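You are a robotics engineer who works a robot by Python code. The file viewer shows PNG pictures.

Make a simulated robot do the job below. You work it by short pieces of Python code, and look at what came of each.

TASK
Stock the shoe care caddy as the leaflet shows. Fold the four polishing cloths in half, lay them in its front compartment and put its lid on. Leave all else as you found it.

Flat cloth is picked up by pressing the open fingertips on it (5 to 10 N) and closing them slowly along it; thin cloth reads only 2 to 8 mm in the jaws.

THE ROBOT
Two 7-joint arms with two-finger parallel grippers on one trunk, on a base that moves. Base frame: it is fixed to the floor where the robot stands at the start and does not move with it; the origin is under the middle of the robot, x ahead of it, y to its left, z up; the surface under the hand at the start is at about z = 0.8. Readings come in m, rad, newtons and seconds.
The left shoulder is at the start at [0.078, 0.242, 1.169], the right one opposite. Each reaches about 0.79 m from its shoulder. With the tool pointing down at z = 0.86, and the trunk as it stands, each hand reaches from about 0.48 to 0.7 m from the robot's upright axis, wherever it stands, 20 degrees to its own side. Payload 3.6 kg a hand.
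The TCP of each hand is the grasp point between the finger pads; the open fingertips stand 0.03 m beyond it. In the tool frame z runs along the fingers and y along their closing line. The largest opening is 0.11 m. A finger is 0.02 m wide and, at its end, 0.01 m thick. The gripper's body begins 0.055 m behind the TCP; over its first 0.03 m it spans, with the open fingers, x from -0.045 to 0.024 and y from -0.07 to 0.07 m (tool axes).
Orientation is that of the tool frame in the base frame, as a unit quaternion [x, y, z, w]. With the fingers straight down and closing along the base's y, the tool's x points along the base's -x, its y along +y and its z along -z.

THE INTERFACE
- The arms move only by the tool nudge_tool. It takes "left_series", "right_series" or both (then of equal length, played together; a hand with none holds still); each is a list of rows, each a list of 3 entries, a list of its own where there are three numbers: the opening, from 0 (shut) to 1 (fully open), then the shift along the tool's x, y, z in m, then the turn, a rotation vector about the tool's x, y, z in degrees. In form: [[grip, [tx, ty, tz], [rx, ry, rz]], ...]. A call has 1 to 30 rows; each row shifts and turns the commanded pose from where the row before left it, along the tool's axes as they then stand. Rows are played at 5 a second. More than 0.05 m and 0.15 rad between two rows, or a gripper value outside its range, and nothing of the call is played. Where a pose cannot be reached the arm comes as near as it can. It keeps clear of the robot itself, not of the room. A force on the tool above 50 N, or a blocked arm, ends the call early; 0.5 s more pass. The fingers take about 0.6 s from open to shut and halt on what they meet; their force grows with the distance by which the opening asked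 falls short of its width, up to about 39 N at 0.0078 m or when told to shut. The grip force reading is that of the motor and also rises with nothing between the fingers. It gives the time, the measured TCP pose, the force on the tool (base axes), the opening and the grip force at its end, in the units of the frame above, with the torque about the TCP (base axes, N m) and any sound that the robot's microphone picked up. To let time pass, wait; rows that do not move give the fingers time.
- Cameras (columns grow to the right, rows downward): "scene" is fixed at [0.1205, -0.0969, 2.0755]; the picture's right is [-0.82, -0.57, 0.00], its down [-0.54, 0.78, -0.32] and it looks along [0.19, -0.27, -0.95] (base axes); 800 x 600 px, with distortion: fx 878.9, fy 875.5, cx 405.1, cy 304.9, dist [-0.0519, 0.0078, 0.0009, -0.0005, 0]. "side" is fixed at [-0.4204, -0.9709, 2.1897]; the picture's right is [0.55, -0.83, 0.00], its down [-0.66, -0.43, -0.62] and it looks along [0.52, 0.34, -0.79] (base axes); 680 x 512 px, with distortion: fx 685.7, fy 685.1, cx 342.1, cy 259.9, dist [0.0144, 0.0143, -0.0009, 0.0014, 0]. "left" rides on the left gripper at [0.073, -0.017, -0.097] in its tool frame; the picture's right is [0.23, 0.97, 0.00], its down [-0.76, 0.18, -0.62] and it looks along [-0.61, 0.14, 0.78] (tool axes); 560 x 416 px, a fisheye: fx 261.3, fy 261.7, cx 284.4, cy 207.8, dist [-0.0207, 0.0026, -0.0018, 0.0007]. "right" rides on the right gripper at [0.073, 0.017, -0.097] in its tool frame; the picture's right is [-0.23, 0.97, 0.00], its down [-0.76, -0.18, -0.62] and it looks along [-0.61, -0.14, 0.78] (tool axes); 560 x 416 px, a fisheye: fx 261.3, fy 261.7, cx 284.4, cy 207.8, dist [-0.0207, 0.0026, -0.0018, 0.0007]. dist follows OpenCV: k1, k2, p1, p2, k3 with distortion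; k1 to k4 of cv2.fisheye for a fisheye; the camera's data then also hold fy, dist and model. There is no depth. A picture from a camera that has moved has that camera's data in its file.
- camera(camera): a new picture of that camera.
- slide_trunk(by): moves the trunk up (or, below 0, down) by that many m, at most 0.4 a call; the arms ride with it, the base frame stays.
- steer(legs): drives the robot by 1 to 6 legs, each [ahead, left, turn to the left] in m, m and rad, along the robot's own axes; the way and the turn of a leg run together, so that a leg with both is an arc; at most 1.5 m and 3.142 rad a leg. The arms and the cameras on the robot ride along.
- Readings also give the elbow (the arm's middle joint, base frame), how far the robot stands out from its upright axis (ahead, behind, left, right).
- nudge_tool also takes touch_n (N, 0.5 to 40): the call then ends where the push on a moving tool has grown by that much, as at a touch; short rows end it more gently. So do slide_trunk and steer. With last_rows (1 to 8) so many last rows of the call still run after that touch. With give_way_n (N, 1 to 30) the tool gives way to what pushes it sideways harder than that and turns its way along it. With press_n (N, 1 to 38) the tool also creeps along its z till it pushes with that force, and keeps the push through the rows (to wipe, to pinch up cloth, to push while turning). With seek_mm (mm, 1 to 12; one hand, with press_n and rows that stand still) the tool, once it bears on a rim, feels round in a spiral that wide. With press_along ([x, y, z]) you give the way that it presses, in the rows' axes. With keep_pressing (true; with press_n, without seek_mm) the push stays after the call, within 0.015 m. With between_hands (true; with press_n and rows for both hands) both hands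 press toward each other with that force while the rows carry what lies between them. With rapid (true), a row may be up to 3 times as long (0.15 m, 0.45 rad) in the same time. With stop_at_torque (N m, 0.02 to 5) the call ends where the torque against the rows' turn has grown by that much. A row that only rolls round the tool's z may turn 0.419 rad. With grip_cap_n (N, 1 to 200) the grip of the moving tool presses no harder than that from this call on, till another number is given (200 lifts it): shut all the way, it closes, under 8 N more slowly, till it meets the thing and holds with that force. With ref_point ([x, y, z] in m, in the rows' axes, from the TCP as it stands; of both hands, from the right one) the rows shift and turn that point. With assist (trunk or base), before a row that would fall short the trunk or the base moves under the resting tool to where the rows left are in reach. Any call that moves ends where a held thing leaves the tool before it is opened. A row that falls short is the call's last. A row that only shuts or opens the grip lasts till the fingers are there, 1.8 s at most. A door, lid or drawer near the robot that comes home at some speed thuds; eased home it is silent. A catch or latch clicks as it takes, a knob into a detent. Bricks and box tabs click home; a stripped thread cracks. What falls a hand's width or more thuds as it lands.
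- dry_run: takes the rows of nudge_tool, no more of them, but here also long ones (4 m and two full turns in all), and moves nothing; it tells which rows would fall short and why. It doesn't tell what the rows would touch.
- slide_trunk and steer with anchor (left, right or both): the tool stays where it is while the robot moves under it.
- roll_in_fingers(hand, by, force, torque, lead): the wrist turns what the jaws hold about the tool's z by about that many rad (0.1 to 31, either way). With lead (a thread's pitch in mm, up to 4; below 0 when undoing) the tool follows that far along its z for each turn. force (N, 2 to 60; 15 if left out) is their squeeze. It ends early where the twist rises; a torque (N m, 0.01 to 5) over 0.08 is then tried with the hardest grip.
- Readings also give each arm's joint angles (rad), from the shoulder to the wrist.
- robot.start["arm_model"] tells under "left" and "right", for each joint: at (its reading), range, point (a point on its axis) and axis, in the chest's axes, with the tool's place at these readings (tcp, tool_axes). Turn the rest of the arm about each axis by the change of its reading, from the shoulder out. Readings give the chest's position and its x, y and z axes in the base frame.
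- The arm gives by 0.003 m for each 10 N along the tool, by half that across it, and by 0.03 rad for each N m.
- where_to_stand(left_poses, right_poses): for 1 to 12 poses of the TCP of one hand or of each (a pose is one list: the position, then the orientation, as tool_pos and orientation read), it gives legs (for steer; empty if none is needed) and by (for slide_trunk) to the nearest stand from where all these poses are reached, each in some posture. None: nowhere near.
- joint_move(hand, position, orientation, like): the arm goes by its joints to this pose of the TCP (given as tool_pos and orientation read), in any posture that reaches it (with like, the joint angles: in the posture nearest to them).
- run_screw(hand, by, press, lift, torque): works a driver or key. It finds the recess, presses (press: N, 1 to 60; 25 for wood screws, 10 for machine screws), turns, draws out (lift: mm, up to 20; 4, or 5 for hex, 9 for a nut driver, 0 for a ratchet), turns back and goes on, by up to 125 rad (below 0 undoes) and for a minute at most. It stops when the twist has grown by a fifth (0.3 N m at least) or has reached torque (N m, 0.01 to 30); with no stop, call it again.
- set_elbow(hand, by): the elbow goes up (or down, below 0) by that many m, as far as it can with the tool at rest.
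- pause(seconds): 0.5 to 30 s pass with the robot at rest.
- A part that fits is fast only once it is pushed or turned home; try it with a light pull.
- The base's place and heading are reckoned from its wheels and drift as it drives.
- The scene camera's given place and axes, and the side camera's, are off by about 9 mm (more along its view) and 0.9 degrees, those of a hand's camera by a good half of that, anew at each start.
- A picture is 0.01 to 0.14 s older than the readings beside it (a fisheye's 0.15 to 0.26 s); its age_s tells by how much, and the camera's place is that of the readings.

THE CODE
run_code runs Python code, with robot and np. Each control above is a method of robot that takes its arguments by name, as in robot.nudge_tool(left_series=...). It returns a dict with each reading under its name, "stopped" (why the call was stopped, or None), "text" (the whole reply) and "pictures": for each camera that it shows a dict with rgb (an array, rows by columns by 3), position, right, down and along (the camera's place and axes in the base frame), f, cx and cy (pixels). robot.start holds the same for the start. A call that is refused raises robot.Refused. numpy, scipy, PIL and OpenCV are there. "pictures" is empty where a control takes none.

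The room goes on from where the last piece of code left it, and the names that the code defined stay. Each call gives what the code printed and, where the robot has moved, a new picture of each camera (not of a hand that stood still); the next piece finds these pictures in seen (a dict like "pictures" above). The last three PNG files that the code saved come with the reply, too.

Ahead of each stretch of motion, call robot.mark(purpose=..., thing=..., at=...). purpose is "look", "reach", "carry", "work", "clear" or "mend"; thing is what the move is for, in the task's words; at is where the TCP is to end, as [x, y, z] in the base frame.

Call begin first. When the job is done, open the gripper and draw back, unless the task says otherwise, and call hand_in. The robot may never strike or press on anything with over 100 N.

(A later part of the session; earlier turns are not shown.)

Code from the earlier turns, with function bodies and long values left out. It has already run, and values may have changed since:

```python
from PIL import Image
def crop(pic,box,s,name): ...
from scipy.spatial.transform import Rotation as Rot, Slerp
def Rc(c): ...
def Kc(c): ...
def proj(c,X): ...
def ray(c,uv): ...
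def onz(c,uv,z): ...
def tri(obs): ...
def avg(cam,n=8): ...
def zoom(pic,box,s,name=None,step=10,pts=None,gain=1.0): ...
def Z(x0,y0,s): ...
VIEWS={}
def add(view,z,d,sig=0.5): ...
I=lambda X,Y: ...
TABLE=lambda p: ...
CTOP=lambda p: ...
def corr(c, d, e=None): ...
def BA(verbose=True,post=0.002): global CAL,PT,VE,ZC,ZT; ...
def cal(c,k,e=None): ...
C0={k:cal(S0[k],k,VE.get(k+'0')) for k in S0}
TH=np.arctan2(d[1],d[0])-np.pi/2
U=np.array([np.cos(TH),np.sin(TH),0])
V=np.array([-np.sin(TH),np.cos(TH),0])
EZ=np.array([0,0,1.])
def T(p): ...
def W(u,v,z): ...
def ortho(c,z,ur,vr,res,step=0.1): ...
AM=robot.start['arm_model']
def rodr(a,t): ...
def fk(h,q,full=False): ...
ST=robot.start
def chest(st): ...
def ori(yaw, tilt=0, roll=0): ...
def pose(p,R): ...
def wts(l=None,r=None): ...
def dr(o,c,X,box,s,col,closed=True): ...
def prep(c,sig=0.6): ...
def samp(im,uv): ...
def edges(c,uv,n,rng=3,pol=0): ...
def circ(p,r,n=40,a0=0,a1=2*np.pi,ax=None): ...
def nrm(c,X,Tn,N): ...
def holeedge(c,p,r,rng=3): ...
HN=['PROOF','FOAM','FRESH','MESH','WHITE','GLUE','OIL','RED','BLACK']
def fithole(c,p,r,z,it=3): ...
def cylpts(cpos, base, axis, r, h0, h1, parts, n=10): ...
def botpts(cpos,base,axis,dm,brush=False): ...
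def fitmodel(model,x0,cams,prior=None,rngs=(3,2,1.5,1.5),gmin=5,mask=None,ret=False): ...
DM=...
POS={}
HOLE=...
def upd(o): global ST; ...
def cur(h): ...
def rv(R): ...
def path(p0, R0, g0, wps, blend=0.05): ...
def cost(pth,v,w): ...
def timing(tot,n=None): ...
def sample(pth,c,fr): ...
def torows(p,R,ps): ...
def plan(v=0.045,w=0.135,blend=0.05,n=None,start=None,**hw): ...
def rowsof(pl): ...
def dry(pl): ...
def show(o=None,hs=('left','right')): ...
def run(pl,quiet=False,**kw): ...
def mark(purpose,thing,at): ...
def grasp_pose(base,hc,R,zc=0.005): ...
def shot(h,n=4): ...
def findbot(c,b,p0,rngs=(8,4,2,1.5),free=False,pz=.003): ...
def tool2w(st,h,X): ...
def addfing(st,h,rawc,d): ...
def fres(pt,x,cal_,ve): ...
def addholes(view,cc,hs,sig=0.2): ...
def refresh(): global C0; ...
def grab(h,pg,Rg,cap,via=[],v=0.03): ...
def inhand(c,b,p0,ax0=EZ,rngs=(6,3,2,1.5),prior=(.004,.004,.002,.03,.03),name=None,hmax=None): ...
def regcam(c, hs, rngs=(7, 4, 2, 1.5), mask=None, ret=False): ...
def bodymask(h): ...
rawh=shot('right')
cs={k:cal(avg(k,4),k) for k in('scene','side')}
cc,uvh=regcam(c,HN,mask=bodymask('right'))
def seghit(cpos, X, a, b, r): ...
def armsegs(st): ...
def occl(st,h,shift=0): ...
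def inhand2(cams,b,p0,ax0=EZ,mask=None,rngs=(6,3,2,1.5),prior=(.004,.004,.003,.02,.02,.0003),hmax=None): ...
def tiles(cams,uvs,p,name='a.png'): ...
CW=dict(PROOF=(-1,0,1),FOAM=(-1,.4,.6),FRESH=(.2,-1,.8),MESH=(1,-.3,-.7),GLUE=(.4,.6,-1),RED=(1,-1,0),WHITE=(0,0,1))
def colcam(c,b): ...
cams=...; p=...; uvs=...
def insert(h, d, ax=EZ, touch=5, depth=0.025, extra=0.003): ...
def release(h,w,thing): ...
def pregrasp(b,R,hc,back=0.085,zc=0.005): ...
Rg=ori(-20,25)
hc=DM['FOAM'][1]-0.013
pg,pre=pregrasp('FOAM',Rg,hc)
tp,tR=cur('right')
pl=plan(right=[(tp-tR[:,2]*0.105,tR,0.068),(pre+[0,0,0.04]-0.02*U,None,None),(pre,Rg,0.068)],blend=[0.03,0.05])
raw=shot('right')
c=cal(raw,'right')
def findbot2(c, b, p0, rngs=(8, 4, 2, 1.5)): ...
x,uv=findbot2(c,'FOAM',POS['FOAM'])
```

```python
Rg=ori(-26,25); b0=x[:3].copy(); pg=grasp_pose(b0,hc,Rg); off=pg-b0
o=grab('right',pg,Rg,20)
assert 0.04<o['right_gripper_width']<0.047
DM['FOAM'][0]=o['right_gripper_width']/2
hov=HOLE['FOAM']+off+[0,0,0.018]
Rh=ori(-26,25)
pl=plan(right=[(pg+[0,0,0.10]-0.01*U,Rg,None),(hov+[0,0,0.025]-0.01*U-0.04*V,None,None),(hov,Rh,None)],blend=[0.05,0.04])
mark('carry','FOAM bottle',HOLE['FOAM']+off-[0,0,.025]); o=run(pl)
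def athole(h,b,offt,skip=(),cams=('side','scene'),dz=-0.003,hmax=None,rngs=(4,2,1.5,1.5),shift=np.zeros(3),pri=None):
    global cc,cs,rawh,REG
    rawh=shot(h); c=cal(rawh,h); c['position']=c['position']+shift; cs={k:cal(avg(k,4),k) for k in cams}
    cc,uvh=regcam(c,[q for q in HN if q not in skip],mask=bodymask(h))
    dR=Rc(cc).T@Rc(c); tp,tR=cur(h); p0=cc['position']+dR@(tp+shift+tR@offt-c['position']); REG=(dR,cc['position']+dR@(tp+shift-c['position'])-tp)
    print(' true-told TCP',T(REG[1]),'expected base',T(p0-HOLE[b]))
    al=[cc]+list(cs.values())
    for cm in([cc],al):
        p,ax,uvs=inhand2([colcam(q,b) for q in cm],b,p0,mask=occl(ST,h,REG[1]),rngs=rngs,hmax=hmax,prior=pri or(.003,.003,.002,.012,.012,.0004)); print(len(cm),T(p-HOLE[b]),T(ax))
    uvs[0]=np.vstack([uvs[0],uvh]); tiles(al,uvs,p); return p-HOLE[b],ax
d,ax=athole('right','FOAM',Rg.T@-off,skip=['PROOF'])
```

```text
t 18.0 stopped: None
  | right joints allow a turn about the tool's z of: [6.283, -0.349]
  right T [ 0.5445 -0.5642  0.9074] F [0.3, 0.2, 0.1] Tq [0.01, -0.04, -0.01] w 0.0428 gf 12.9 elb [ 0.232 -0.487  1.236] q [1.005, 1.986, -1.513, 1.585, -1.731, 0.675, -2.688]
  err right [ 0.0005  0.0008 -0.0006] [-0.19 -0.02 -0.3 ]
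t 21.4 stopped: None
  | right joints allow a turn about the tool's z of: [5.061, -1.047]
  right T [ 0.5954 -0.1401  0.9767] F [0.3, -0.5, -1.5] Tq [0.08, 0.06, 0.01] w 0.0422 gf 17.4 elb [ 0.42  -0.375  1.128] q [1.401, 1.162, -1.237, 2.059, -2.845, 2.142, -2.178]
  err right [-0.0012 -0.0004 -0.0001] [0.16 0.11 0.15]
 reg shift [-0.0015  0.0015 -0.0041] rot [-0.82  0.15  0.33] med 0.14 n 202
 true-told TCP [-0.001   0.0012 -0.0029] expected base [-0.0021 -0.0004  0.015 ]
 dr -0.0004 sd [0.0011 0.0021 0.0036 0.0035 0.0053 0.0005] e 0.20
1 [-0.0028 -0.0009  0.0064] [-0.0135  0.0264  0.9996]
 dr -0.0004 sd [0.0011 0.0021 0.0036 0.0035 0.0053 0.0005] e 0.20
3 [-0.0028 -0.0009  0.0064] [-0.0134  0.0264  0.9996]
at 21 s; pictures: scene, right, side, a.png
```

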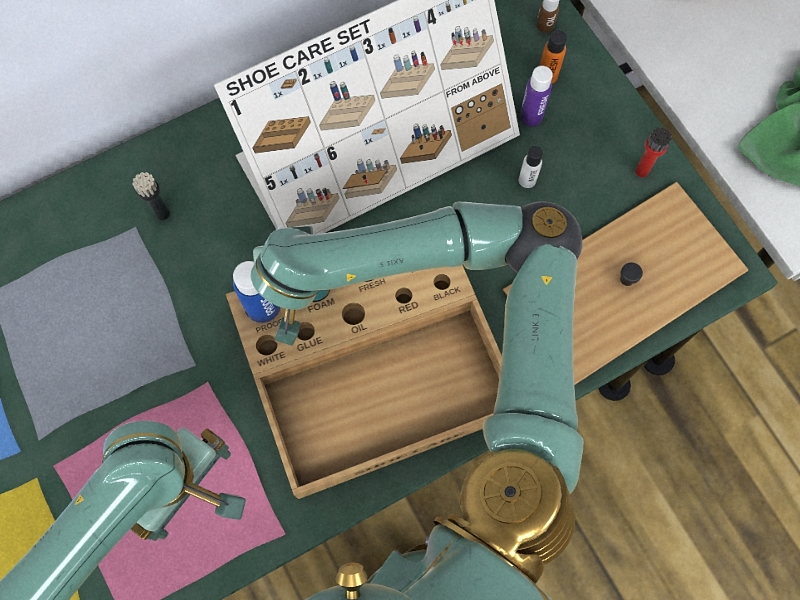

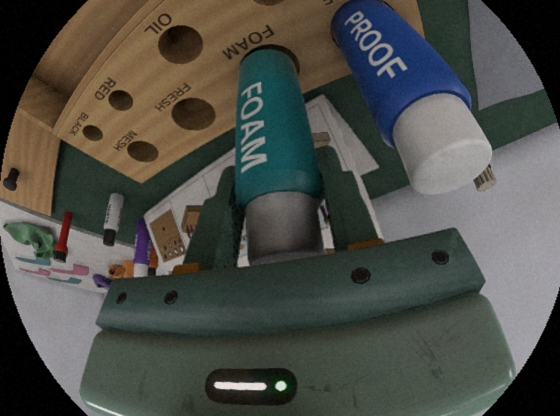

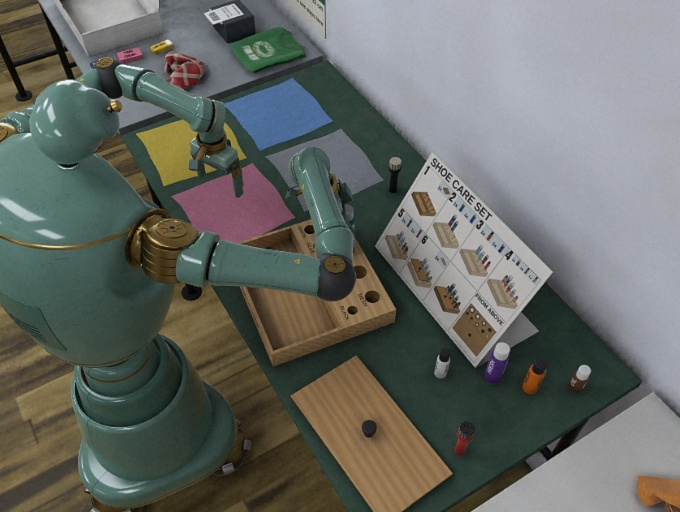

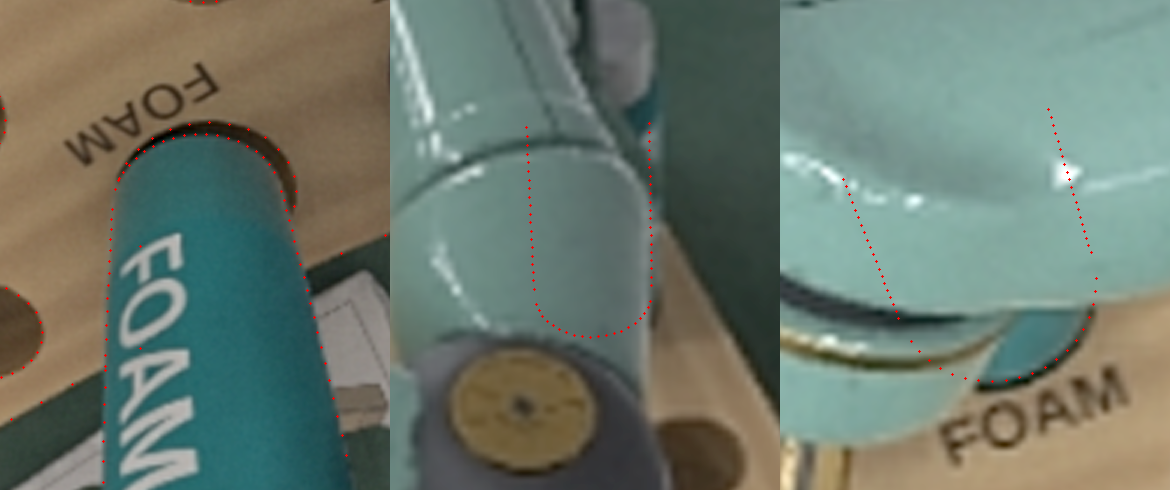

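```python
for colr in(0,1):
  for z0 in(0.011,0.014):
    p0=HOLE['FOAM']+W(-.0028,-.0009,.0064); r_=p0-cc['position']; p0=p0+r_/r_[2]*(z0-.0064)
    p,ax,uvs=inhand2([colcam(cc,'FOAM') if colr else cc],'FOAM',p0,mask=occl(ST,'right'),rngs=(2,1.5,1.5),prior=(.003,.003,.0003,.02,.02,.002)); print(colr,T(p-HOLE['FOAM']),T(ax))
a=zoom(cc,(215,25,335,275),5,None,10,uvs[0],1.3)
s_=cs['side']; m=proj(s_,p+[0,0,.06])[0]
b=zoom(s_,(m[0]-25,m[1]-52,m[0]+25,m[1]+53),12,None,0,proj(s_,botpts(s_['position'],p,ax,DM['FOAM'])[0]),1.4)
Image.fromarray(np.hstack([a[:1240],b[:1240]])).save('a.png')
print(DM['FOAM'])
```

```text
dr -0.0009 sd [0.0001 0.0002 0.0003 0.0038 0.0061 0.0001] e 0.16
0 [-0.0049  0.001   0.011 ] [-0.024   0.0268  0.9994]
 dr 0.0003 sd [0.0001 0.0002 0.0003 0.0056 0.0079 0.0002] e 0.22
0 [-0.0057  0.0005  0.014 ] [-0.0298  0.0235  0.9993]
 dr -0.0010 sd [0.0001 0.0002 0.0003 0.0035 0.0054 0.0001] e 0.21
1 [-0.0053  0.0009  0.011 ] [-0.0135  0.0254  0.9996]
 dr -0.0013 sd [0.0001 0.0002 0.0003 0.0036 0.0057 0.0001] e 0.22
1 [-0.0069  0.0021  0.014 ] [-0.0143  0.026   0.9996]
[0.0214 0.1121 0.0176 0.1361]
at 21 s; pictures: a.png
```

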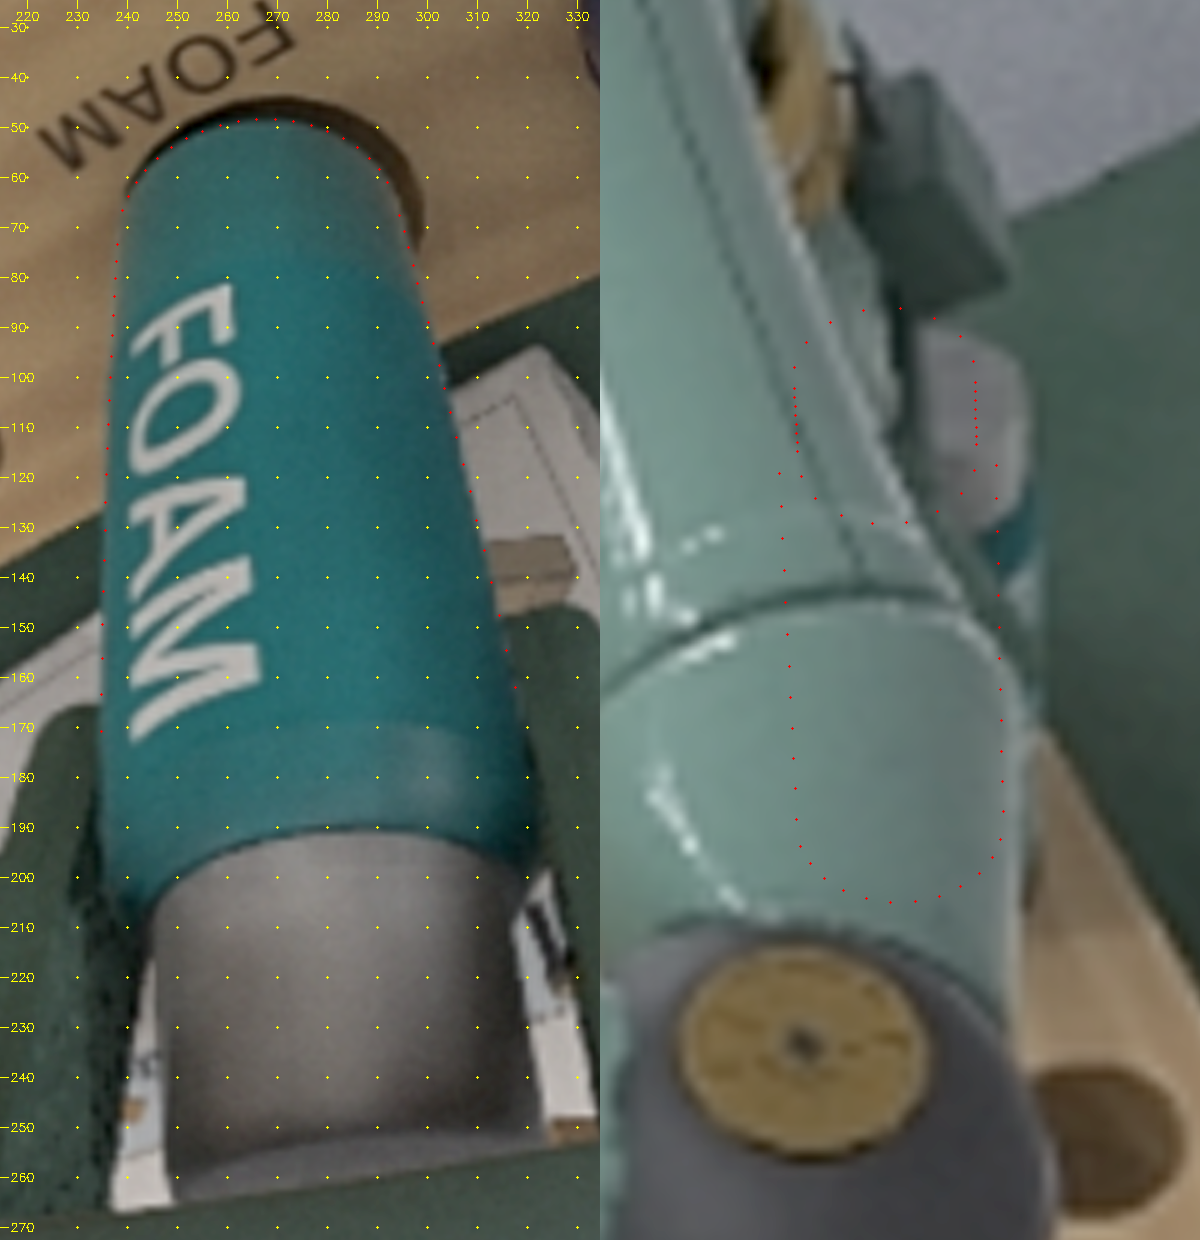

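```python
def fullpts(cpos,base,axis,dm):
    rb,hb,rc,ht=dm
    a=[cylpts(cpos,base,axis,rb,0,hb-0.008,'sb',16),cylpts(cpos,base,axis,rc,hb,ht,'sbtn',10)]
    return [np.vstack([q[i] for q in a]) for i in range(3)]
def inhand3(cams,b,p0,ax0=EZ,mask=None,rngs=(3,2,1.5,1.5),prior=(.004,.004,.004,.02,.02,.0003,.001,.0003,.001),pts=None):
    pts=pts or fullpts
    def mod(x,c):
        ax=ax0+[x[3],x[4],0]; ax=ax/np.linalg.norm(ax); return pts(c['position'],x[:3],ax,DM[b]+x[5:9])
    x,sd,e=fitmodel(mod,[*p0,0,0,0,0,0,0],cams,prior,rngs,mask=mask,gmin=4); ax=ax0+[x[3],x[4],0]
    print(' ddm',x[5:],'sd',sd[:5],'e %.2f'%e)
    return x[:3],ax/np.linalg.norm(ax),[proj(c,mod(x,c)[0]) for c in cams]
def mk(c,X,uv):
    if c['model']=='fisheye': return bodymask('right')(uv)
    q=(uv-(m-[25,52]))*12+[600,0]
    return ((q[:,0]>930)&(q[:,1]<545))|((q[:,0]>1015)&(q[:,1]<760))
for z0,u0 in((.0064,-.0025),(.010,-.0035)):
  for cams in([cc],[cc,s_]):
    p,ax,uvs=inhand3(cams,'FOAM',HOLE['FOAM']+W(u0,-.0005,z0),EZ+W(.015,.015,0),mask=mk); print(len(cams),T(p-HOLE['FOAM']),T(ax))
a=zoom(cc,(215,25,335,275),5,None,10,uvs[0],1.3)
b=zoom(s_,(m[0]-25,m[1]-52,m[0]+25,m[1]+53),12,None,0,uvs[1],1.4)
Image.fromarray(np.hstack([a[:1240],b[:1240]])).save('a.png')
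```

```text
ddm [-0.0002  0.0012 -0.0009  0.0001] sd [0.0004 0.0007 0.0011 0.0037 0.006 ] e 0.22
1 [-0.0033 -0.0004  0.008 ] [-0.0021  0.0178  0.9998]
 ddm [0.0002 0.001  0.0003 0.0001] sd [0.0002 0.0003 0.0006 0.002  0.0031] e 0.25
2 [-0.0028 -0.0012  0.0067] [0.0199 0.0112 0.9997]
 ddm [-0.0003  0.001  -0.0012 -0.0001] sd [0.0004 0.0007 0.0012 0.0041 0.0066] e 0.20
1 [-0.0036 -0.0002  0.0087] [-0.0074  0.0192  0.9998]
 ddm [0.0003 0.0012 0.0003 0.0002] sd [0.0002 0.0003 0.0006 0.002  0.0031] e 0.25
2 [-0.0026 -0.0013  0.0066] [0.0184 0.0124 0.9998]
at 21 s; pictures: a.png
```

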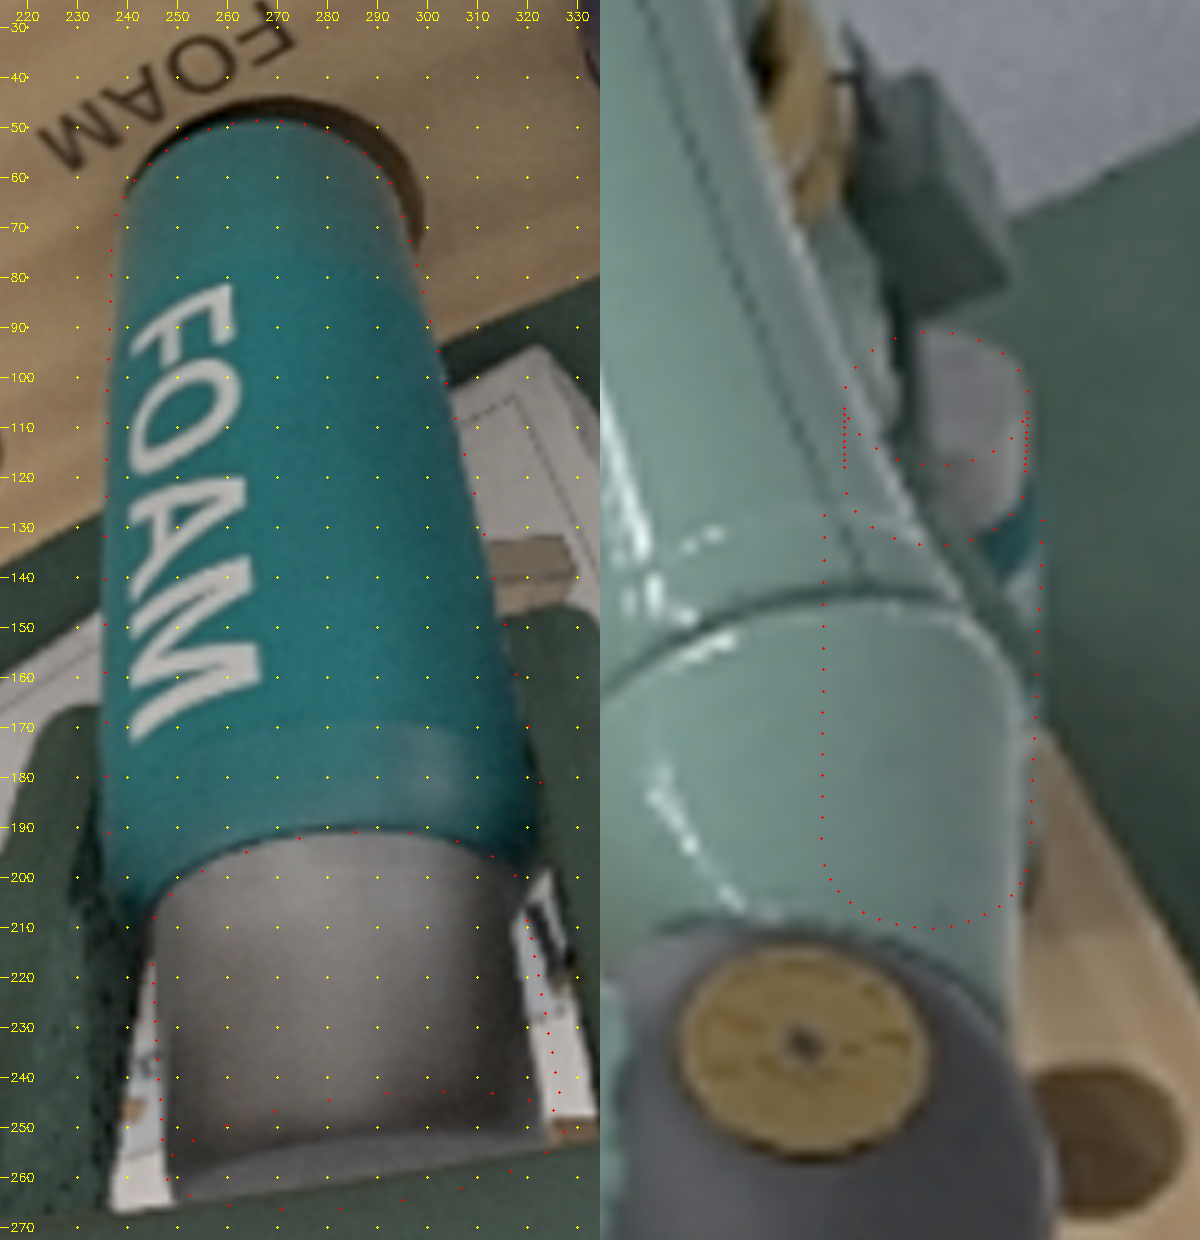

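```python
o=insert('right',W(-.0036,-.0006,.0085),extra=0.005,touch=4)
```

```text
t 22.9 stopped: stopped in row 5 (right hand): the force on the tool changed by as much as was asked; the commanded pose now lies on the row's line, as far along as the tool got
  | right joints allow a turn about the tool's z of: [5.061, -1.047]
  | stopped in row 5 (right hand): the force on the tool changed by as much as was asked; the commanded pose now lies on the row's line, as far along as the tool got
  right T [ 0.6003 -0.1397  0.9714] F [-0.1, 0.2, -1.4] Tq [0.02, 0.02, 0.0] w 0.0422 gf 17.7 elb [ 0.421 -0.374  1.137] q [1.485, 1.166, -1.353, 2.037, -2.787, 2.061, -2.121]
  err right [ 0.0014 -0.0002  0.0332] [ 0.1  -0.05  0.02]
 base now 0.0032 under the top
at 23 s; pictures: scene, right, side
```

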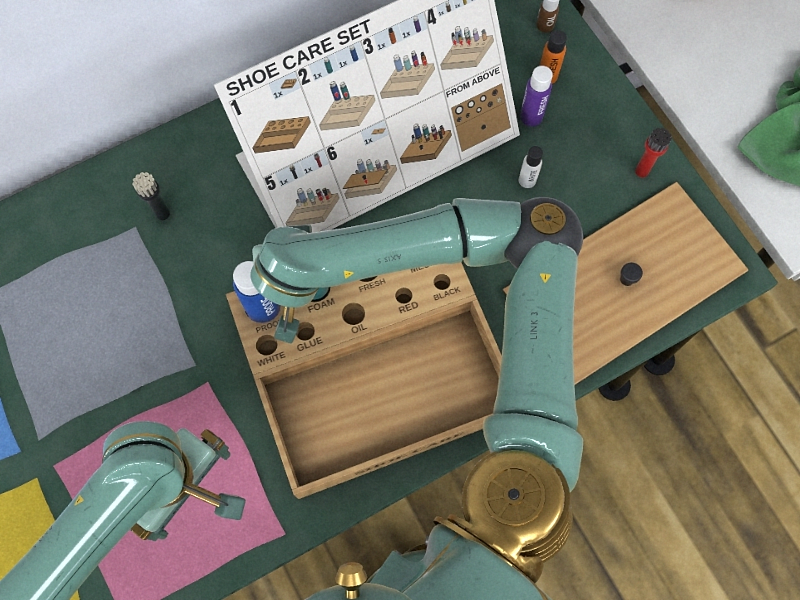

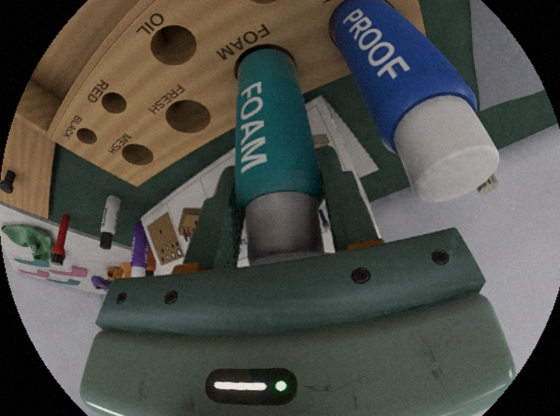

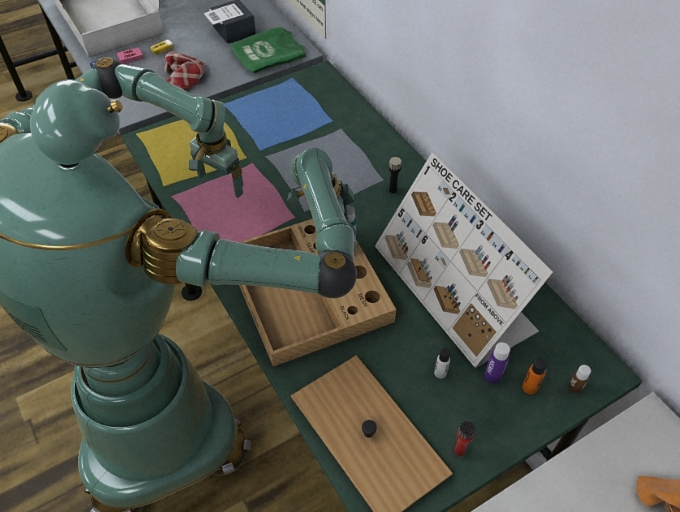

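```python
rawh=shot('right'); c=cal(rawh,'right'); cc,uvh=regcam(c,[q for q in HN if q!='PROOF'],mask=bodymask('right'))
for z0 in(0.0005,0.002):
  for colr in(0,1):
    p,ax,uvs=inhand2([colcam(cc,'FOAM') if colr else cc],'FOAM',HOLE['FOAM']+W(.0021,-.001,z0),EZ+W(.015,.012,0),mask=occl(ST,'right'),rngs=(2,1.5,1.5),prior=(.003,.003,.0002,.02,.02,.002)); print(colr,T(p-HOLE['FOAM']),T(ax))
a=zoom(cc,(220,25,320,105),10,'a.png',10,np.vstack([uvs[0],uvh]),1.4)
```

```text
reg shift [-0.0019  0.001  -0.0045] rot [-0.65  0.11  0.36] med 0.15 n 199
 dr -0.0001 sd [0.0001 0.0001 0.0002 0.0032 0.0055 0.0001] e 0.08
0 [ 0.0019 -0.0007  0.0005] [-0.005   0.0176  0.9998]
 dr -0.0005 sd [0.0001 0.0002 0.0002 0.0033 0.0051 0.0001] e 0.14
1 [ 0.0016 -0.0004  0.0005] [-0.0137  0.0227  0.9996]
 dr -0.0003 sd [0.0001 0.0001 0.0002 0.0031 0.0054 0.0001] e 0.10
0 [ 0.0011 -0.0001  0.002 ] [-0.0078  0.0187  0.9998]
 dr -0.0006 sd [0.0001 0.0002 0.0002 0.0033 0.0052 0.0001] e 0.15
1 [0.0008 0.0001 0.002 ] [-0.0133  0.0227  0.9997]
at 23 s; pictures: a.png
```

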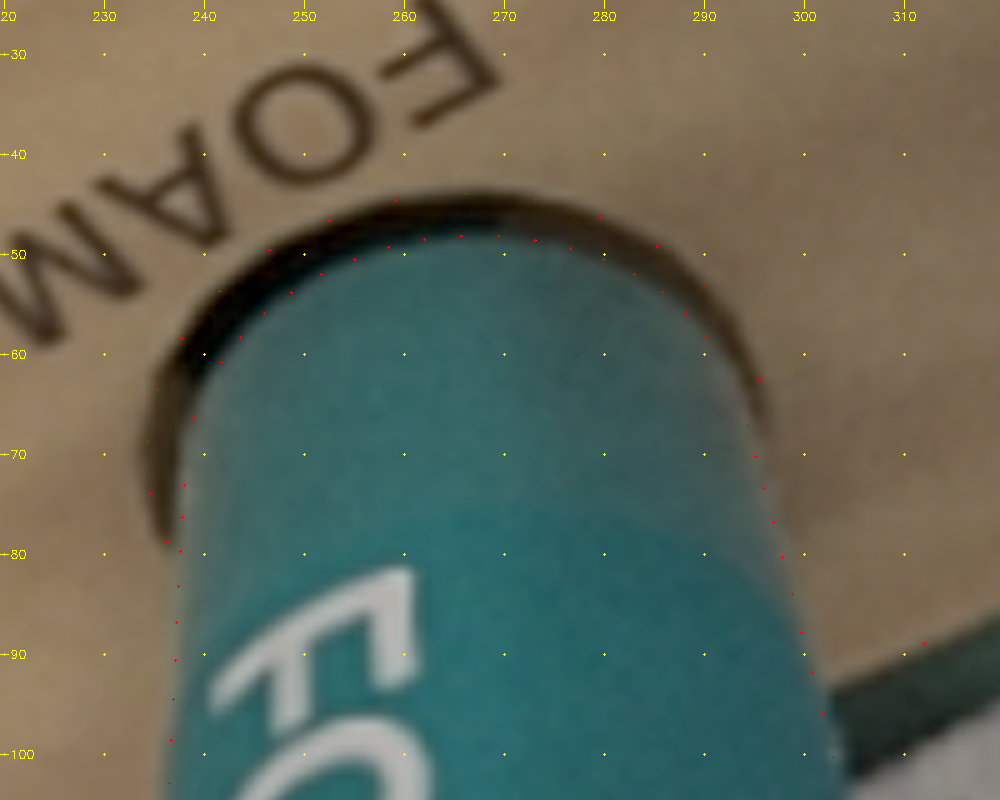

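```python
tp,tR=cur('right'); a=tp+W(-.0019,.0007,0.0005)
ps=[(a,tR,0.),(a,tR,0.)]+[(a-EZ*0.0048*(i+1),tR,0.) for i in range(6)]
o=run({'right':ps},touch_n=4); print(cur('right')[0][2]-tp[2])
```

```text
t 25.3 stopped: stopped in row 8 (right hand): the force on the tool changed by as much as was asked; the commanded pose now lies on the row's line, as far along as the tool got
  | right joints allow a turn about the tool's z of: [5.061, -1.047]
  | stopped in row 8 (right hand): the force on the tool changed by as much as was asked; the commanded pose now lies on the row's line, as far along as the tool got
  right T [ 0.5979 -0.139   0.9446] F [-0.3, 0.3, -0.6] Tq [0.03, -0.01, 0.01] w 0.0422 gf 17.4 elb [ 0.421 -0.373  1.127] q [1.421, 1.159, -1.367, 2.039, -2.813, 1.997, -2.056]
  err right [-0.0005  0.      0.0015] [-0.45 -0.16 -0.04]
-0.026800000000000046
at 25 s; pictures: scene, right, side
```

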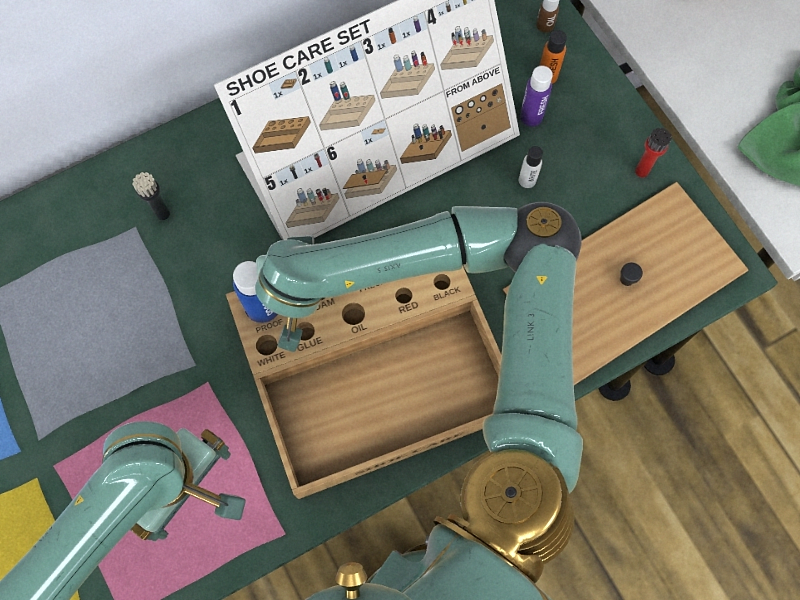

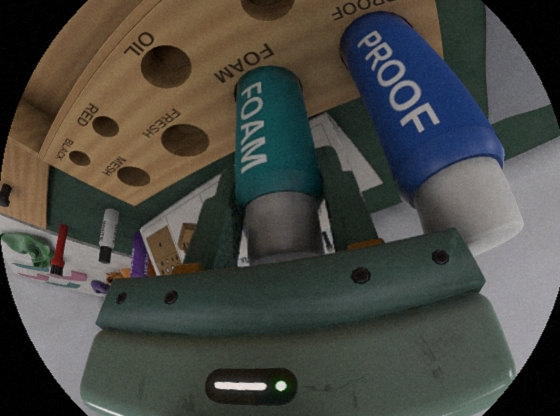

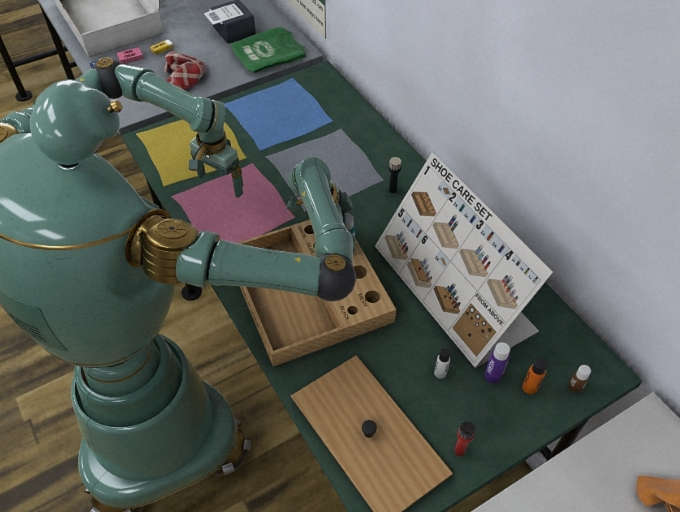

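```python
DM['GLUE']=np.array([.012,.058,.009,.082])
cl=cal(shot('left',8),'left',VE['left0']); cr=cal(VIEWS['right1'][0],'right',VE['right1'])
p0=onz(cl,(33.5,229.5),0.8); print(T(p0))
mod=lambda x,c:botpts(c['position'],x[:3],EZ,x[3:7])
def mk(c,X,uv): return np.ones(len(X),bool) if c is cl else uv[:,1]>201
x,sd,e=fitmodel(mod,[*p0,*DM['GLUE']],[cl,cr],[.02,.02,.001,.0003,.005,.002,.005],(3,2,1.5,1.5),mask=mk); print(T(x[:3]),x[3:],sd,e)
a=zoom(cl,(0,205,70,275),10,None,10,proj(cl,mod(x,cl)[0]),1.3); b=zoom(cr,(245,170,305,240),10,None,10,proj(cr,mod(x,cr)[0]),1.3)
Image.fromarray(np.hstack([a,b])).save('a.png')
POS['GLUE']=x[:3]; DM['GLUE']=x[3:]
for p in['lfBL','lfBR','lfTL','tabBL','tabBR']: print(p,T(PT[p]))
print('foot',T(onz(C0['side'],Z(400,320,5)(696,56),0.801)))
```

```text
[ 0.9372 -0.2126  0.8   ]
[ 0.9189 -0.2021  0.7965] [0.0111 0.0703 0.0089 0.0935] [0.0013 0.0019 0.0011 0.0003 0.0004 0.0001 0.0005] 0.19990095255458423
lfBL [ 0.692  -0.1366  0.7991]
lfBR [ 0.6917 -0.559   0.8016]
lfTL [ 0.8409 -0.1382  1.0643]
tabBL [0.9888 0.6154 0.7998]
tabBR [ 0.9938 -0.7779  0.7998]
foot [ 0.8833 -0.5583  0.801 ]
at 25 s; pictures: a.png
```

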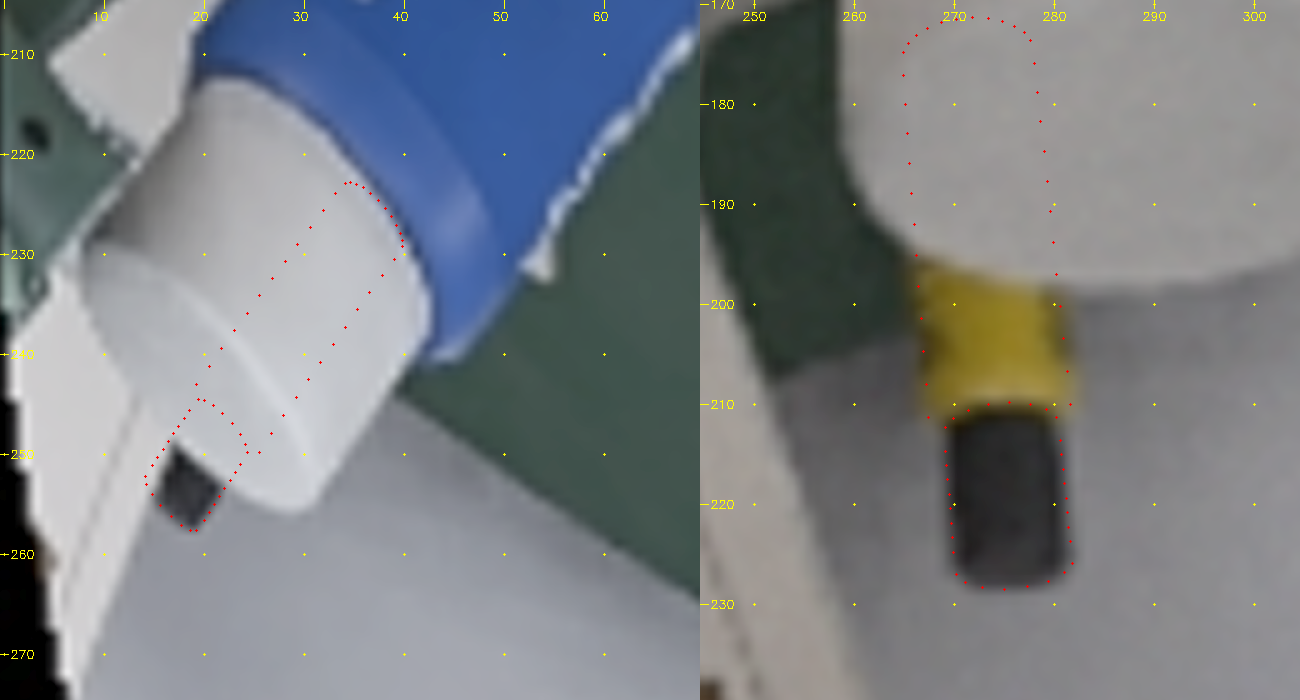

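```python
cl=C0['left']; DM['GLUE']=np.array([.012,.064,.009,.088])
def mk(c,X,uv): return np.ones(len(X),bool) if c is cl else uv[:,1]>201
x,sd,e=fitmodel(mod,[*W(.93,-.209,.8),*DM['GLUE']],[cl,cr],[.02,.02,.001,.0002,.005,.002,.005],(3,2,1.5,1.5),mask=mk); print(T(x[:3]),x[3:],sd,e)
POS['GLUE']=x[:3]; DM['GLUE']=x[3:]
def stand(u,v,hd,dz=0):
    # chest pose for a base at table coords (u,v), heading hd (deg, table frame)
    Rz=Rot.from_euler('z',TH+np.radians(hd)).as_matrix(); c0,R0=chest(robot.start)
    return W(u,v,0)+Rz@np.array([0.0615,0,c0[2]+dz]),Rz@R0
def ikstep(h,q,p,R,it=60,qref=None,ns=0.3):
    m=AM[h]; q=np.array(q,float); mid=(m['lo']+m['hi'])/2; rg=(m['hi']-m['lo'])/2
    for k in range(it):
        pp,RR,ps,ax=fk(h,q,True); e=np.r_[p-pp,0.2*rv(R@RR.T)]
        J=np.vstack([np.cross(ax,pp-ps).T,0.2*ax.T]); Ji=J.T@np.linalg.inv(J@J.T+1e-5*np.eye(6))
        dq=Ji@e
        if k<it-8: 
            s=(q-mid)/rg; dq+=(np.eye(7)-Ji@J)@(-ns*s**7/rg)
        n=np.abs(dq).max(); q=np.clip(q+dq*min(1,0.3/max(n,1e-9)),m['lo'],m['hi'])
        if k>=it-8 and np.linalg.norm(e)<1e-5: break
    pp,RR=fk(h,q); return q,np.linalg.norm(np.r_[p-pp,0.2*rv(R@RR.T)])
def ikw(h,q,p,R,ch,it=30):
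    q,e=ikstep(h,q,ch[1].T@(p-ch[0]),ch[1].T@R,it); m=AM[h]; ps=fk(h,q,True)[2]
    return q,e,np.minimum(q-m['lo'],m['hi']-q).min(),ch[0]+ps@ch[1].T
def test(h,ch,items,q):
    for nm,p,R in items:
        q,e,mg,ps=ikw(h,q,p,R,ch,50); print('%-8s'%nm,'e %.4f mg %.2f'%(e,mg),q.round(2),'elb',T(ps[3]).round(2),'d %.3f'%np.linalg.norm(ps[5]-ps[1]))
    return q
def item(b,yaw,tilt,hc,at=None): R=ori(yaw,tilt); return (b+('' if at is None else '*'),grasp_pose(POS[b] if at is None else HOLE[b],hc,R),R)
items=[item('FRESH',-10,25,.11),item('FRESH',-15,25,.11,1),item('MESH',-20,25,.075),item('MESH',-15,25,.075,1),item('OIL',-25,25,.065),item('OIL',-8,25,.065,1),item('WHITE',-10,25,.06),item('WHITE',-8,25,.06,1),item('RED',-30,25,.08)]
for s in[(.10,-.32,25),(.09,-.36,25),(.10,-.36,15)]:
    print(s); test('right',stand(*s),items,ST['right_joint angles'])
```

```text
[ 0.9217 -0.2037  0.808 ] [0.0117 0.0571 0.009  0.0807] [0.0008 0.0011 0.0007 0.0002 0.0003 0.0001 0.0004] 0.14832330349615425
(0.1, -0.32, 25)
FRESH    e 0.0000 mg 0.38 [ 1.2   1.57 -1.32  2.   -2.48  1.33 -2.32] elb [ 0.43 -0.78  1.16] d 0.374
FRESH*   e 0.0000 mg 0.49 [ 1.98  0.38 -1.93  1.95 -2.37  1.83 -1.45] elb [ 0.58 -0.46  1.23] d 0.385
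MESH     e 0.0000 mg 0.51 [ 1.66  1.49 -1.87  1.66 -2.36  1.16 -2.29] elb [ 0.45 -0.76  1.16] d 0.449
MESH*    e 0.0000 mg 0.31 [ 1.97  0.59 -2.06  2.21 -2.49  1.77 -1.33] elb [ 0.58 -0.53  1.22] d 0.323
OIL      e 0.0000 mg 0.44 [ 1.63  1.23 -1.9   1.05 -1.99  1.   -2.56] elb [ 0.51 -0.71  1.15] d 0.549
OIL*     e 0.0000 mg 0.50 [ 1.93  0.16 -2.01  1.91 -2.36  1.71 -1.3 ] elb [ 0.56 -0.4   1.22] d 0.395
WHITE    e 0.0000 mg 0.02 [ 1.55  1.5  -1.92  2.33 -2.84  1.44 -1.87] elb [ 0.45 -0.76  1.15] d 0.292
WHITE*   e 0.0000 mg 0.22 [ 1.8  -0.18 -1.92  1.25 -2.32  1.73 -1.61] elb [ 0.51 -0.3   1.18] d 0.521
RED      e 0.0000 mg 0.11 [ 1.46  2.11 -1.89  2.41 -2.74  1.22 -1.92] elb [ 0.27 -0.82  1.2 ] d 0.270
(0.09, -0.36, 25)
FRESH    e 0.0000 mg 0.32 [ 1.35  1.46 -1.43  1.98 -2.54  1.44 -2.29] elb [ 0.45 -0.8   1.15] d 0.378
FRESH*   e 0.0000 mg 0.53 [ 1.97  0.27 -1.93  1.78 -2.33  1.8  -1.49] elb [ 0.56 -0.47  1.23] d 0.423
MESH     e 0.0000 mg 0.47 [ 1.68  1.4  -1.89  1.66 -2.39  1.21 -2.22] elb [ 0.47 -0.78  1.16] d 0.448
MESH*    e 0.0000 mg 0.43 [ 1.96  0.47 -2.04  2.06 -2.43  1.74 -1.34] elb [ 0.57 -0.53  1.22] d 0.359
OIL      e 0.0000 mg 0.52 [ 1.64  1.16 -1.91  1.06 -2.04  1.04 -2.48] elb [ 0.52 -0.73  1.15] d 0.547
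OIL*     e 0.0000 mg 0.47 [ 1.91  0.07 -1.99  1.73 -2.32  1.7  -1.38] elb [ 0.54 -0.41  1.21] d 0.435
WHITE    e 0.0000 mg 0.03 [ 1.65  1.34 -2.01  2.29 -2.83  1.51 -1.79] elb [ 0.48 -0.77  1.15] d 0.302
WHITE*   e 0.0000 mg 0.08 [ 1.73 -0.32 -1.89  0.94 -2.34  1.73 -1.77] elb [ 0.47 -0.31  1.16] d 0.561
RED      e 0.0000 mg 0.05 [ 1.43  1.97 -1.86  2.45 -2.82  1.36 -1.81] elb [ 0.31 -0.85  1.19] d 0.258
(0.1, -0.36, 15)
FRESH    e 0.0000 mg 0.34 [ 1.63  1.17 -1.71  1.88 -2.52  1.44 -2.27] elb [ 0.45 -0.8   1.15] d 0.401
FRESH*   e 0.0000 mg 0.42 [ 1.96  0.02 -1.91  1.6  -2.27  1.74 -1.57] elb [ 0.53 -0.47  1.23] d 0.460
MESH     e 0.0000 mg 0.52 [ 1.74  1.1  -1.96  1.56 -2.34  1.19 -2.19] elb [ 0.47 -0.79  1.16] d 0.468
MESH*    e 0.0000 mg 0.51 [ 1.96  0.22 -2.02  1.91 -2.35  1.66 -1.39] elb [ 0.55 -0.54  1.23] d 0.395
OIL      e 0.0000 mg 0.48 [ 1.64  0.86 -1.92  0.91 -2.    1.05 -2.52] elb [ 0.51 -0.73  1.14] d 0.565
OIL*     e 0.0000 mg 0.25 [ 1.87 -0.15 -1.94  1.55 -2.31  1.69 -1.5 ] elb [ 0.51 -0.42  1.2 ] d 0.470
WHITE    e 0.0000 mg 0.12 [ 1.77  1.02 -2.1   2.18 -2.75  1.46 -1.73] elb [ 0.48 -0.77  1.16] d 0.329
WHITE*   e 0.1214 mg 0.00 [ 1.63 -0.4  -1.79  0.68 -2.48  1.76 -1.96] elb [ 0.47 -0.36  1.13] d 0.585
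RED      e 0.0000 mg 0.03 [ 1.47  1.68 -1.8   2.42 -2.83  1.5  -1.85] elb [ 0.31 -0.88  1.16] d 0.268
at 25 s; pictures: none, as the robot has not moved
```

```python
POS['GLUE']=W(.926,-.206,.8); DM['GLUE']=np.array([.012,.062,.009,.086])
def boxpts(xs,ys,zs): return np.array([(x,y,z) for x in xs for y in ys for z in zs])
def handsph(h,w):
    fy=w/2+0.009
    A=[np.c_[boxpts([0],[-fy,fy],[.02,0,-.02,-.04]),np.full(8,.013)],
       np.c_[boxpts([-.033,-.01,.012],np.linspace(-.055,.055,6),[-.067,-.09,-.11]),np.full(54,.014)],
       np.array([[.082,.017*(1 if h=='right' else -1),-.105,.024],[.055,0,-.125,.012],[0,0,-.14,.045],[0,0,-.19,.052]])]
    return np.vstack(A)
def sdf(X,extra=()):
    u=X@U;v=X@V;z=X[:,2]
    a=np.array([.692,.8]);d=np.array([.149,.264]);L=np.linalg.norm(d);d=d/L
    s=np.clip((u-a[0])*d[0]+(z-a[1])*d[1],0,L); dv=np.maximum(0,np.maximum(v+.136,-.56-v))
    out={'leaf':np.sqrt((u-a[0]-s*d[0])**2+(z-a[1]-s*d[1])**2+dv**2)-.003,'wall':1.0-u,'table':z-.8}
    for nm,p,r,top in extra:
        out[nm]=np.hypot(np.maximum(np.hypot(X[:,0]-p[0],X[:,1]-p[1])-r,0),np.maximum(z-top,0))
    return out
def clear(h,p,R,w,ps=None,extra=()):
    S=handsph(h,w); X=p+S[:,:3]@R.T; r=S[:,3]
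    if ps is not None:
        t=np.linspace(0,1,8)[:,None]; X=np.vstack([X,ps[3]*(1-t)+ps[5]*t,ps[1]*(1-t)+ps[3]*t]); r=np.r_[r,np.linspace(.055,.042,8),np.full(8,.055)]
    return {k:round(float((d-r).min()),3) for k,d in sdf(X,extra).items()}
FL=Rot.from_euler('z',180,degrees=True).as_matrix()
ext=[('BLACK',POS['BLACK'],.017,.915),('PROOF',HOLE['PROOF'],.025,.985),('FOAM',HOLE['FOAM'],.022,.968)]
rng_=np.random.default_rng(0); res=[]
for h,stands in(('left',[(.11,-.05,-45),(.11,-.15,-60),(.11,0,-30),(.11,-.1,-30)]),('right',[(.11,.2,55),(.11,.12,45),(.11,.25,35)])):
  for s in stands:
    ch=stand(*s)
    for fl in(0,1):
      for yaw in(-45,-60,-75):
        for tilt in(45,55,65):
            R=ori(yaw,tilt)@(FL if fl else np.eye(3)); p=grasp_pose(POS['GLUE'],.07,R,.015)
            wr=p-.19*R[:,2]; sh=ch[0]+ch[1]@AM[h]['P'][1]; d=np.linalg.norm(wr-sh)
            if d>.592: continue
            c0=clear(h,p,R,.045,None,ext)
            if min(c0.values())<.008: continue
            best=None
            for q0 in([1.7,.8,-1.7,1,2,-1,1.5],[1.7,.8,-1.7,1,-2,1,-1.5],[1.7,.8,-1.7,1,2,-1,-1.5],[1.7,.8,-1.7,1,-2,1,1.5]):
                q,e,mg,ps=ikw(h,q0,p,R,ch,30)
                if e<1e-3 and np.sign(q[5])==(-1 if h=='left' else 1) and(best is None or mg>best[1]): best=(q,mg,ps)
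            if best: c1=clear(h,p,R,.045,best[2],ext); res.append((min(c1.values()),h,s,fl,yaw,tilt,round(d,3),round(best[1],2),best[0].round(2),c1))
res.sort(key=lambda r:-r[0])
for h in('left','right'):
  for fl in(0,1):
    for r in [r for r in res if r[1]==h and r[3]==fl][:5]: print(r)
```

```text
(0.026, 'left', (0.11, -0.05, -45), 0, -60, 55, np.float64(0.55), np.float64(0.82), array([ 1.18,  0.99, -1.26,  1.04,  2.04, -0.45, -0.53]), {'leaf': 0.026, 'wall': 0.032, 'table': 0.048, 'BLACK': 0.037, 'PROOF': 0.088, 'FOAM': 0.158})
(0.026, 'left', (0.11, -0.1, -30), 0, -60, 55, np.float64(0.585), np.float64(0.64), array([ 1.25,  0.57, -1.08,  0.68,  2.05, -0.7 , -0.72]), {'leaf': 0.026, 'wall': 0.032, 'table': 0.048, 'BLACK': 0.037, 'PROOF': 0.045, 'FOAM': 0.122})
(0.019, 'left', (0.11, -0.05, -45), 0, -75, 55, np.float64(0.584), np.float64(0.58), array([ 1.1 ,  0.83, -0.86,  0.7 ,  2.29, -0.96, -0.95]), {'leaf': 0.039, 'wall': 0.019, 'table': 0.048, 'BLACK': 0.035, 'PROOF': 0.07, 'FOAM': 0.148})
(0.016, 'left', (0.11, -0.05, -45), 0, -75, 45, np.float64(0.586), np.float64(0.63), array([ 1.25,  0.82, -1.06,  0.67,  2.2 , -1.03, -0.76]), {'leaf': 0.037, 'wall': 0.016, 'table': 0.053, 'BLACK': 0.045, 'PROOF': 0.074, 'FOAM': 0.148})
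(0.011, 'left', (0.11, -0.05, -45), 0, -60, 45, np.float64(0.557), np.float64(0.91), array([ 1.32,  0.95, -1.38,  0.98,  1.95, -0.66, -0.28]), {'leaf': 0.011, 'wall': 0.03, 'table': 0.053, 'BLACK': 0.059, 'PROOF': 0.093, 'FOAM': 0.159})
(0.029, 'left', (0.11, -0.05, -45), 1, -60, 55, np.float64(0.55), np.float64(0.54), array([ 1.33,  1.01, -1.54,  1.04,  2.29, -0.35,  2.46]), {'leaf': 0.029, 'wall': 0.032, 'table': 0.054, 'BLACK': 0.037, 'PROOF': 0.094, 'FOAM': 0.161})
(0.029, 'left', (0.11, -0.1, -30), 1, -60, 55, np.float64(0.585), np.float64(0.58), array([ 1.33,  0.59, -1.33,  0.68,  2.28, -0.62,  2.34]), {'leaf': 0.029, 'wall': 0.032, 'table': 0.054, 'BLACK': 0.037, 'PROOF': 0.053, 'FOAM': 0.128})
(0.022, 'left', (0.11, -0.05, -45), 1, -75, 55, np.float64(0.584), np.float64(0.44), array([ 1.16,  0.86, -1.03,  0.7 ,  2.42, -0.91,  2.14]), {'leaf': 0.045, 'wall': 0.022, 'table': 0.054, 'BLACK': 0.035, 'PROOF': 0.076, 'FOAM': 0.153})
(0.02, 'left', (0.11, -0.05, -45), 1, -75, 45, np.float64(0.586), np.float64(0.5), array([ 1.32,  0.84, -1.28,  0.67,  2.37, -0.96,  2.33]), {'leaf': 0.04, 'wall': 0.02, 'table': 0.053, 'BLACK': 0.07, 'PROOF': 0.082, 'FOAM': 0.153})
(0.011, 'left', (0.11, -0.05, -45), 1, -60, 45, np.float64(0.557), np.float64(0.27), array([ 1.52,  0.95, -1.78,  0.98,  2.22, -0.52,  2.73]), {'leaf': 0.011, 'wall': 0.032, 'table': 0.053, 'BLACK': 0.071, 'PROOF': 0.103, 'FOAM': 0.165})
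(0.026, 'right', (0.11, 0.2, 55), 0, -60, 55, np.float64(0.553), np.float64(0.32), array([ 1.43,  1.66, -2.13,  1.01, -2.54,  1.05, -1.42]), {'leaf': 0.026, 'wall': 0.032, 'table': 0.048, 'BLACK': 0.037, 'PROOF': 0.073, 'FOAM': 0.113})
(0.026, 'right', (0.11, 0.25, 35), 0, -60, 55, np.float64(0.58), np.float64(0.34), array([ 1.5 ,  1.18, -2.08,  0.75, -2.52,  1.08, -1.61]), {'leaf': 0.026, 'wall': 0.032, 'table': 0.048, 'BLACK': 0.037, 'PROOF': 0.051, 'FOAM': 0.092})
(0.019, 'right', (0.11, 0.2, 55), 0, -75, 55, np.float64(0.584), np.float64(0.46), array([ 1.31,  1.46, -2.11,  0.69, -2.25,  1.18, -1.52]), {'leaf': 0.039, 'wall': 0.019, 'table': 0.048, 'BLACK': 0.035, 'PROOF': 0.08, 'FOAM': 0.134})
(0.019, 'right', (0.11, 0.12, 45), 0, -75, 55, np.float64(0.576), np.float64(0.34), array([ 1.55,  1.16, -2.14,  0.79, -2.52,  1.52, -1.54]), {'leaf': 0.031, 'wall': 0.019, 'table': 0.048, 'BLACK': 0.035, 'PROOF': 0.073, 'FOAM': 0.102})
(0.017, 'right', (0.11, 0.12, 45), 0, -60, 55, np.float64(0.54), np.float64(0.12), array([ 1.62,  1.35, -2.13,  1.12, -2.74,  1.41, -1.49]), {'leaf': 0.017, 'wall': 0.032, 'table': 0.048, 'BLACK': 0.037, 'PROOF': 0.076, 'FOAM': 0.093})
(0.029, 'right', (0.11, 0.2, 55), 1, -60, 55, np.float64(0.553), np.float64(0.32), array([ 1.43,  1.66, -2.12,  1.01, -2.54,  1.05,  1.72]), {'leaf': 0.029, 'wall': 0.032, 'table': 0.054, 'BLACK': 0.037, 'PROOF': 0.073, 'FOAM': 0.113})
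(0.029, 'right', (0.11, 0.25, 35), 1, -60, 55, np.float64(0.58), np.float64(0.34), array([ 1.5 ,  1.18, -2.07,  0.75, -2.53,  1.08,  1.53]), {'leaf': 0.029, 'wall': 0.032, 'table': 0.054, 'BLACK': 0.037, 'PROOF': 0.05, 'FOAM': 0.092})
(0.022, 'right', (0.11, 0.2, 55), 1, -75, 55, np.float64(0.584), np.float64(0.45), array([ 1.31,  1.46, -2.11,  0.69, -2.25,  1.18,  1.62]), {'leaf': 0.045, 'wall': 0.022, 'table': 0.054, 'BLACK': 0.035, 'PROOF': 0.08, 'FOAM': 0.134})
(0.022, 'right', (0.11, 0.12, 45), 1, -75, 55, np.float64(0.576), np.float64(0.33), array([ 1.55,  1.16, -2.13,  0.79, -2.53,  1.52,  1.6 ]), {'leaf': 0.031, 'wall': 0.022, 'table': 0.054, 'BLACK': 0.035, 'PROOF': 0.073, 'FOAM': 0.102})
(0.02, 'right', (0.11, 0.2, 55), 1, -75, 45, np.float64(0.589), np.float64(0.47), array([ 1.35,  1.49, -2.1 ,  0.63, -2.02,  1.13,  1.41]), {'leaf': 0.034, 'wall': 0.02, 'table': 0.053, 'BLACK': 0.07, 'PROOF': 0.087, 'FOAM': 0.136})
at 25 s; pictures: none, as the robot has not moved
```

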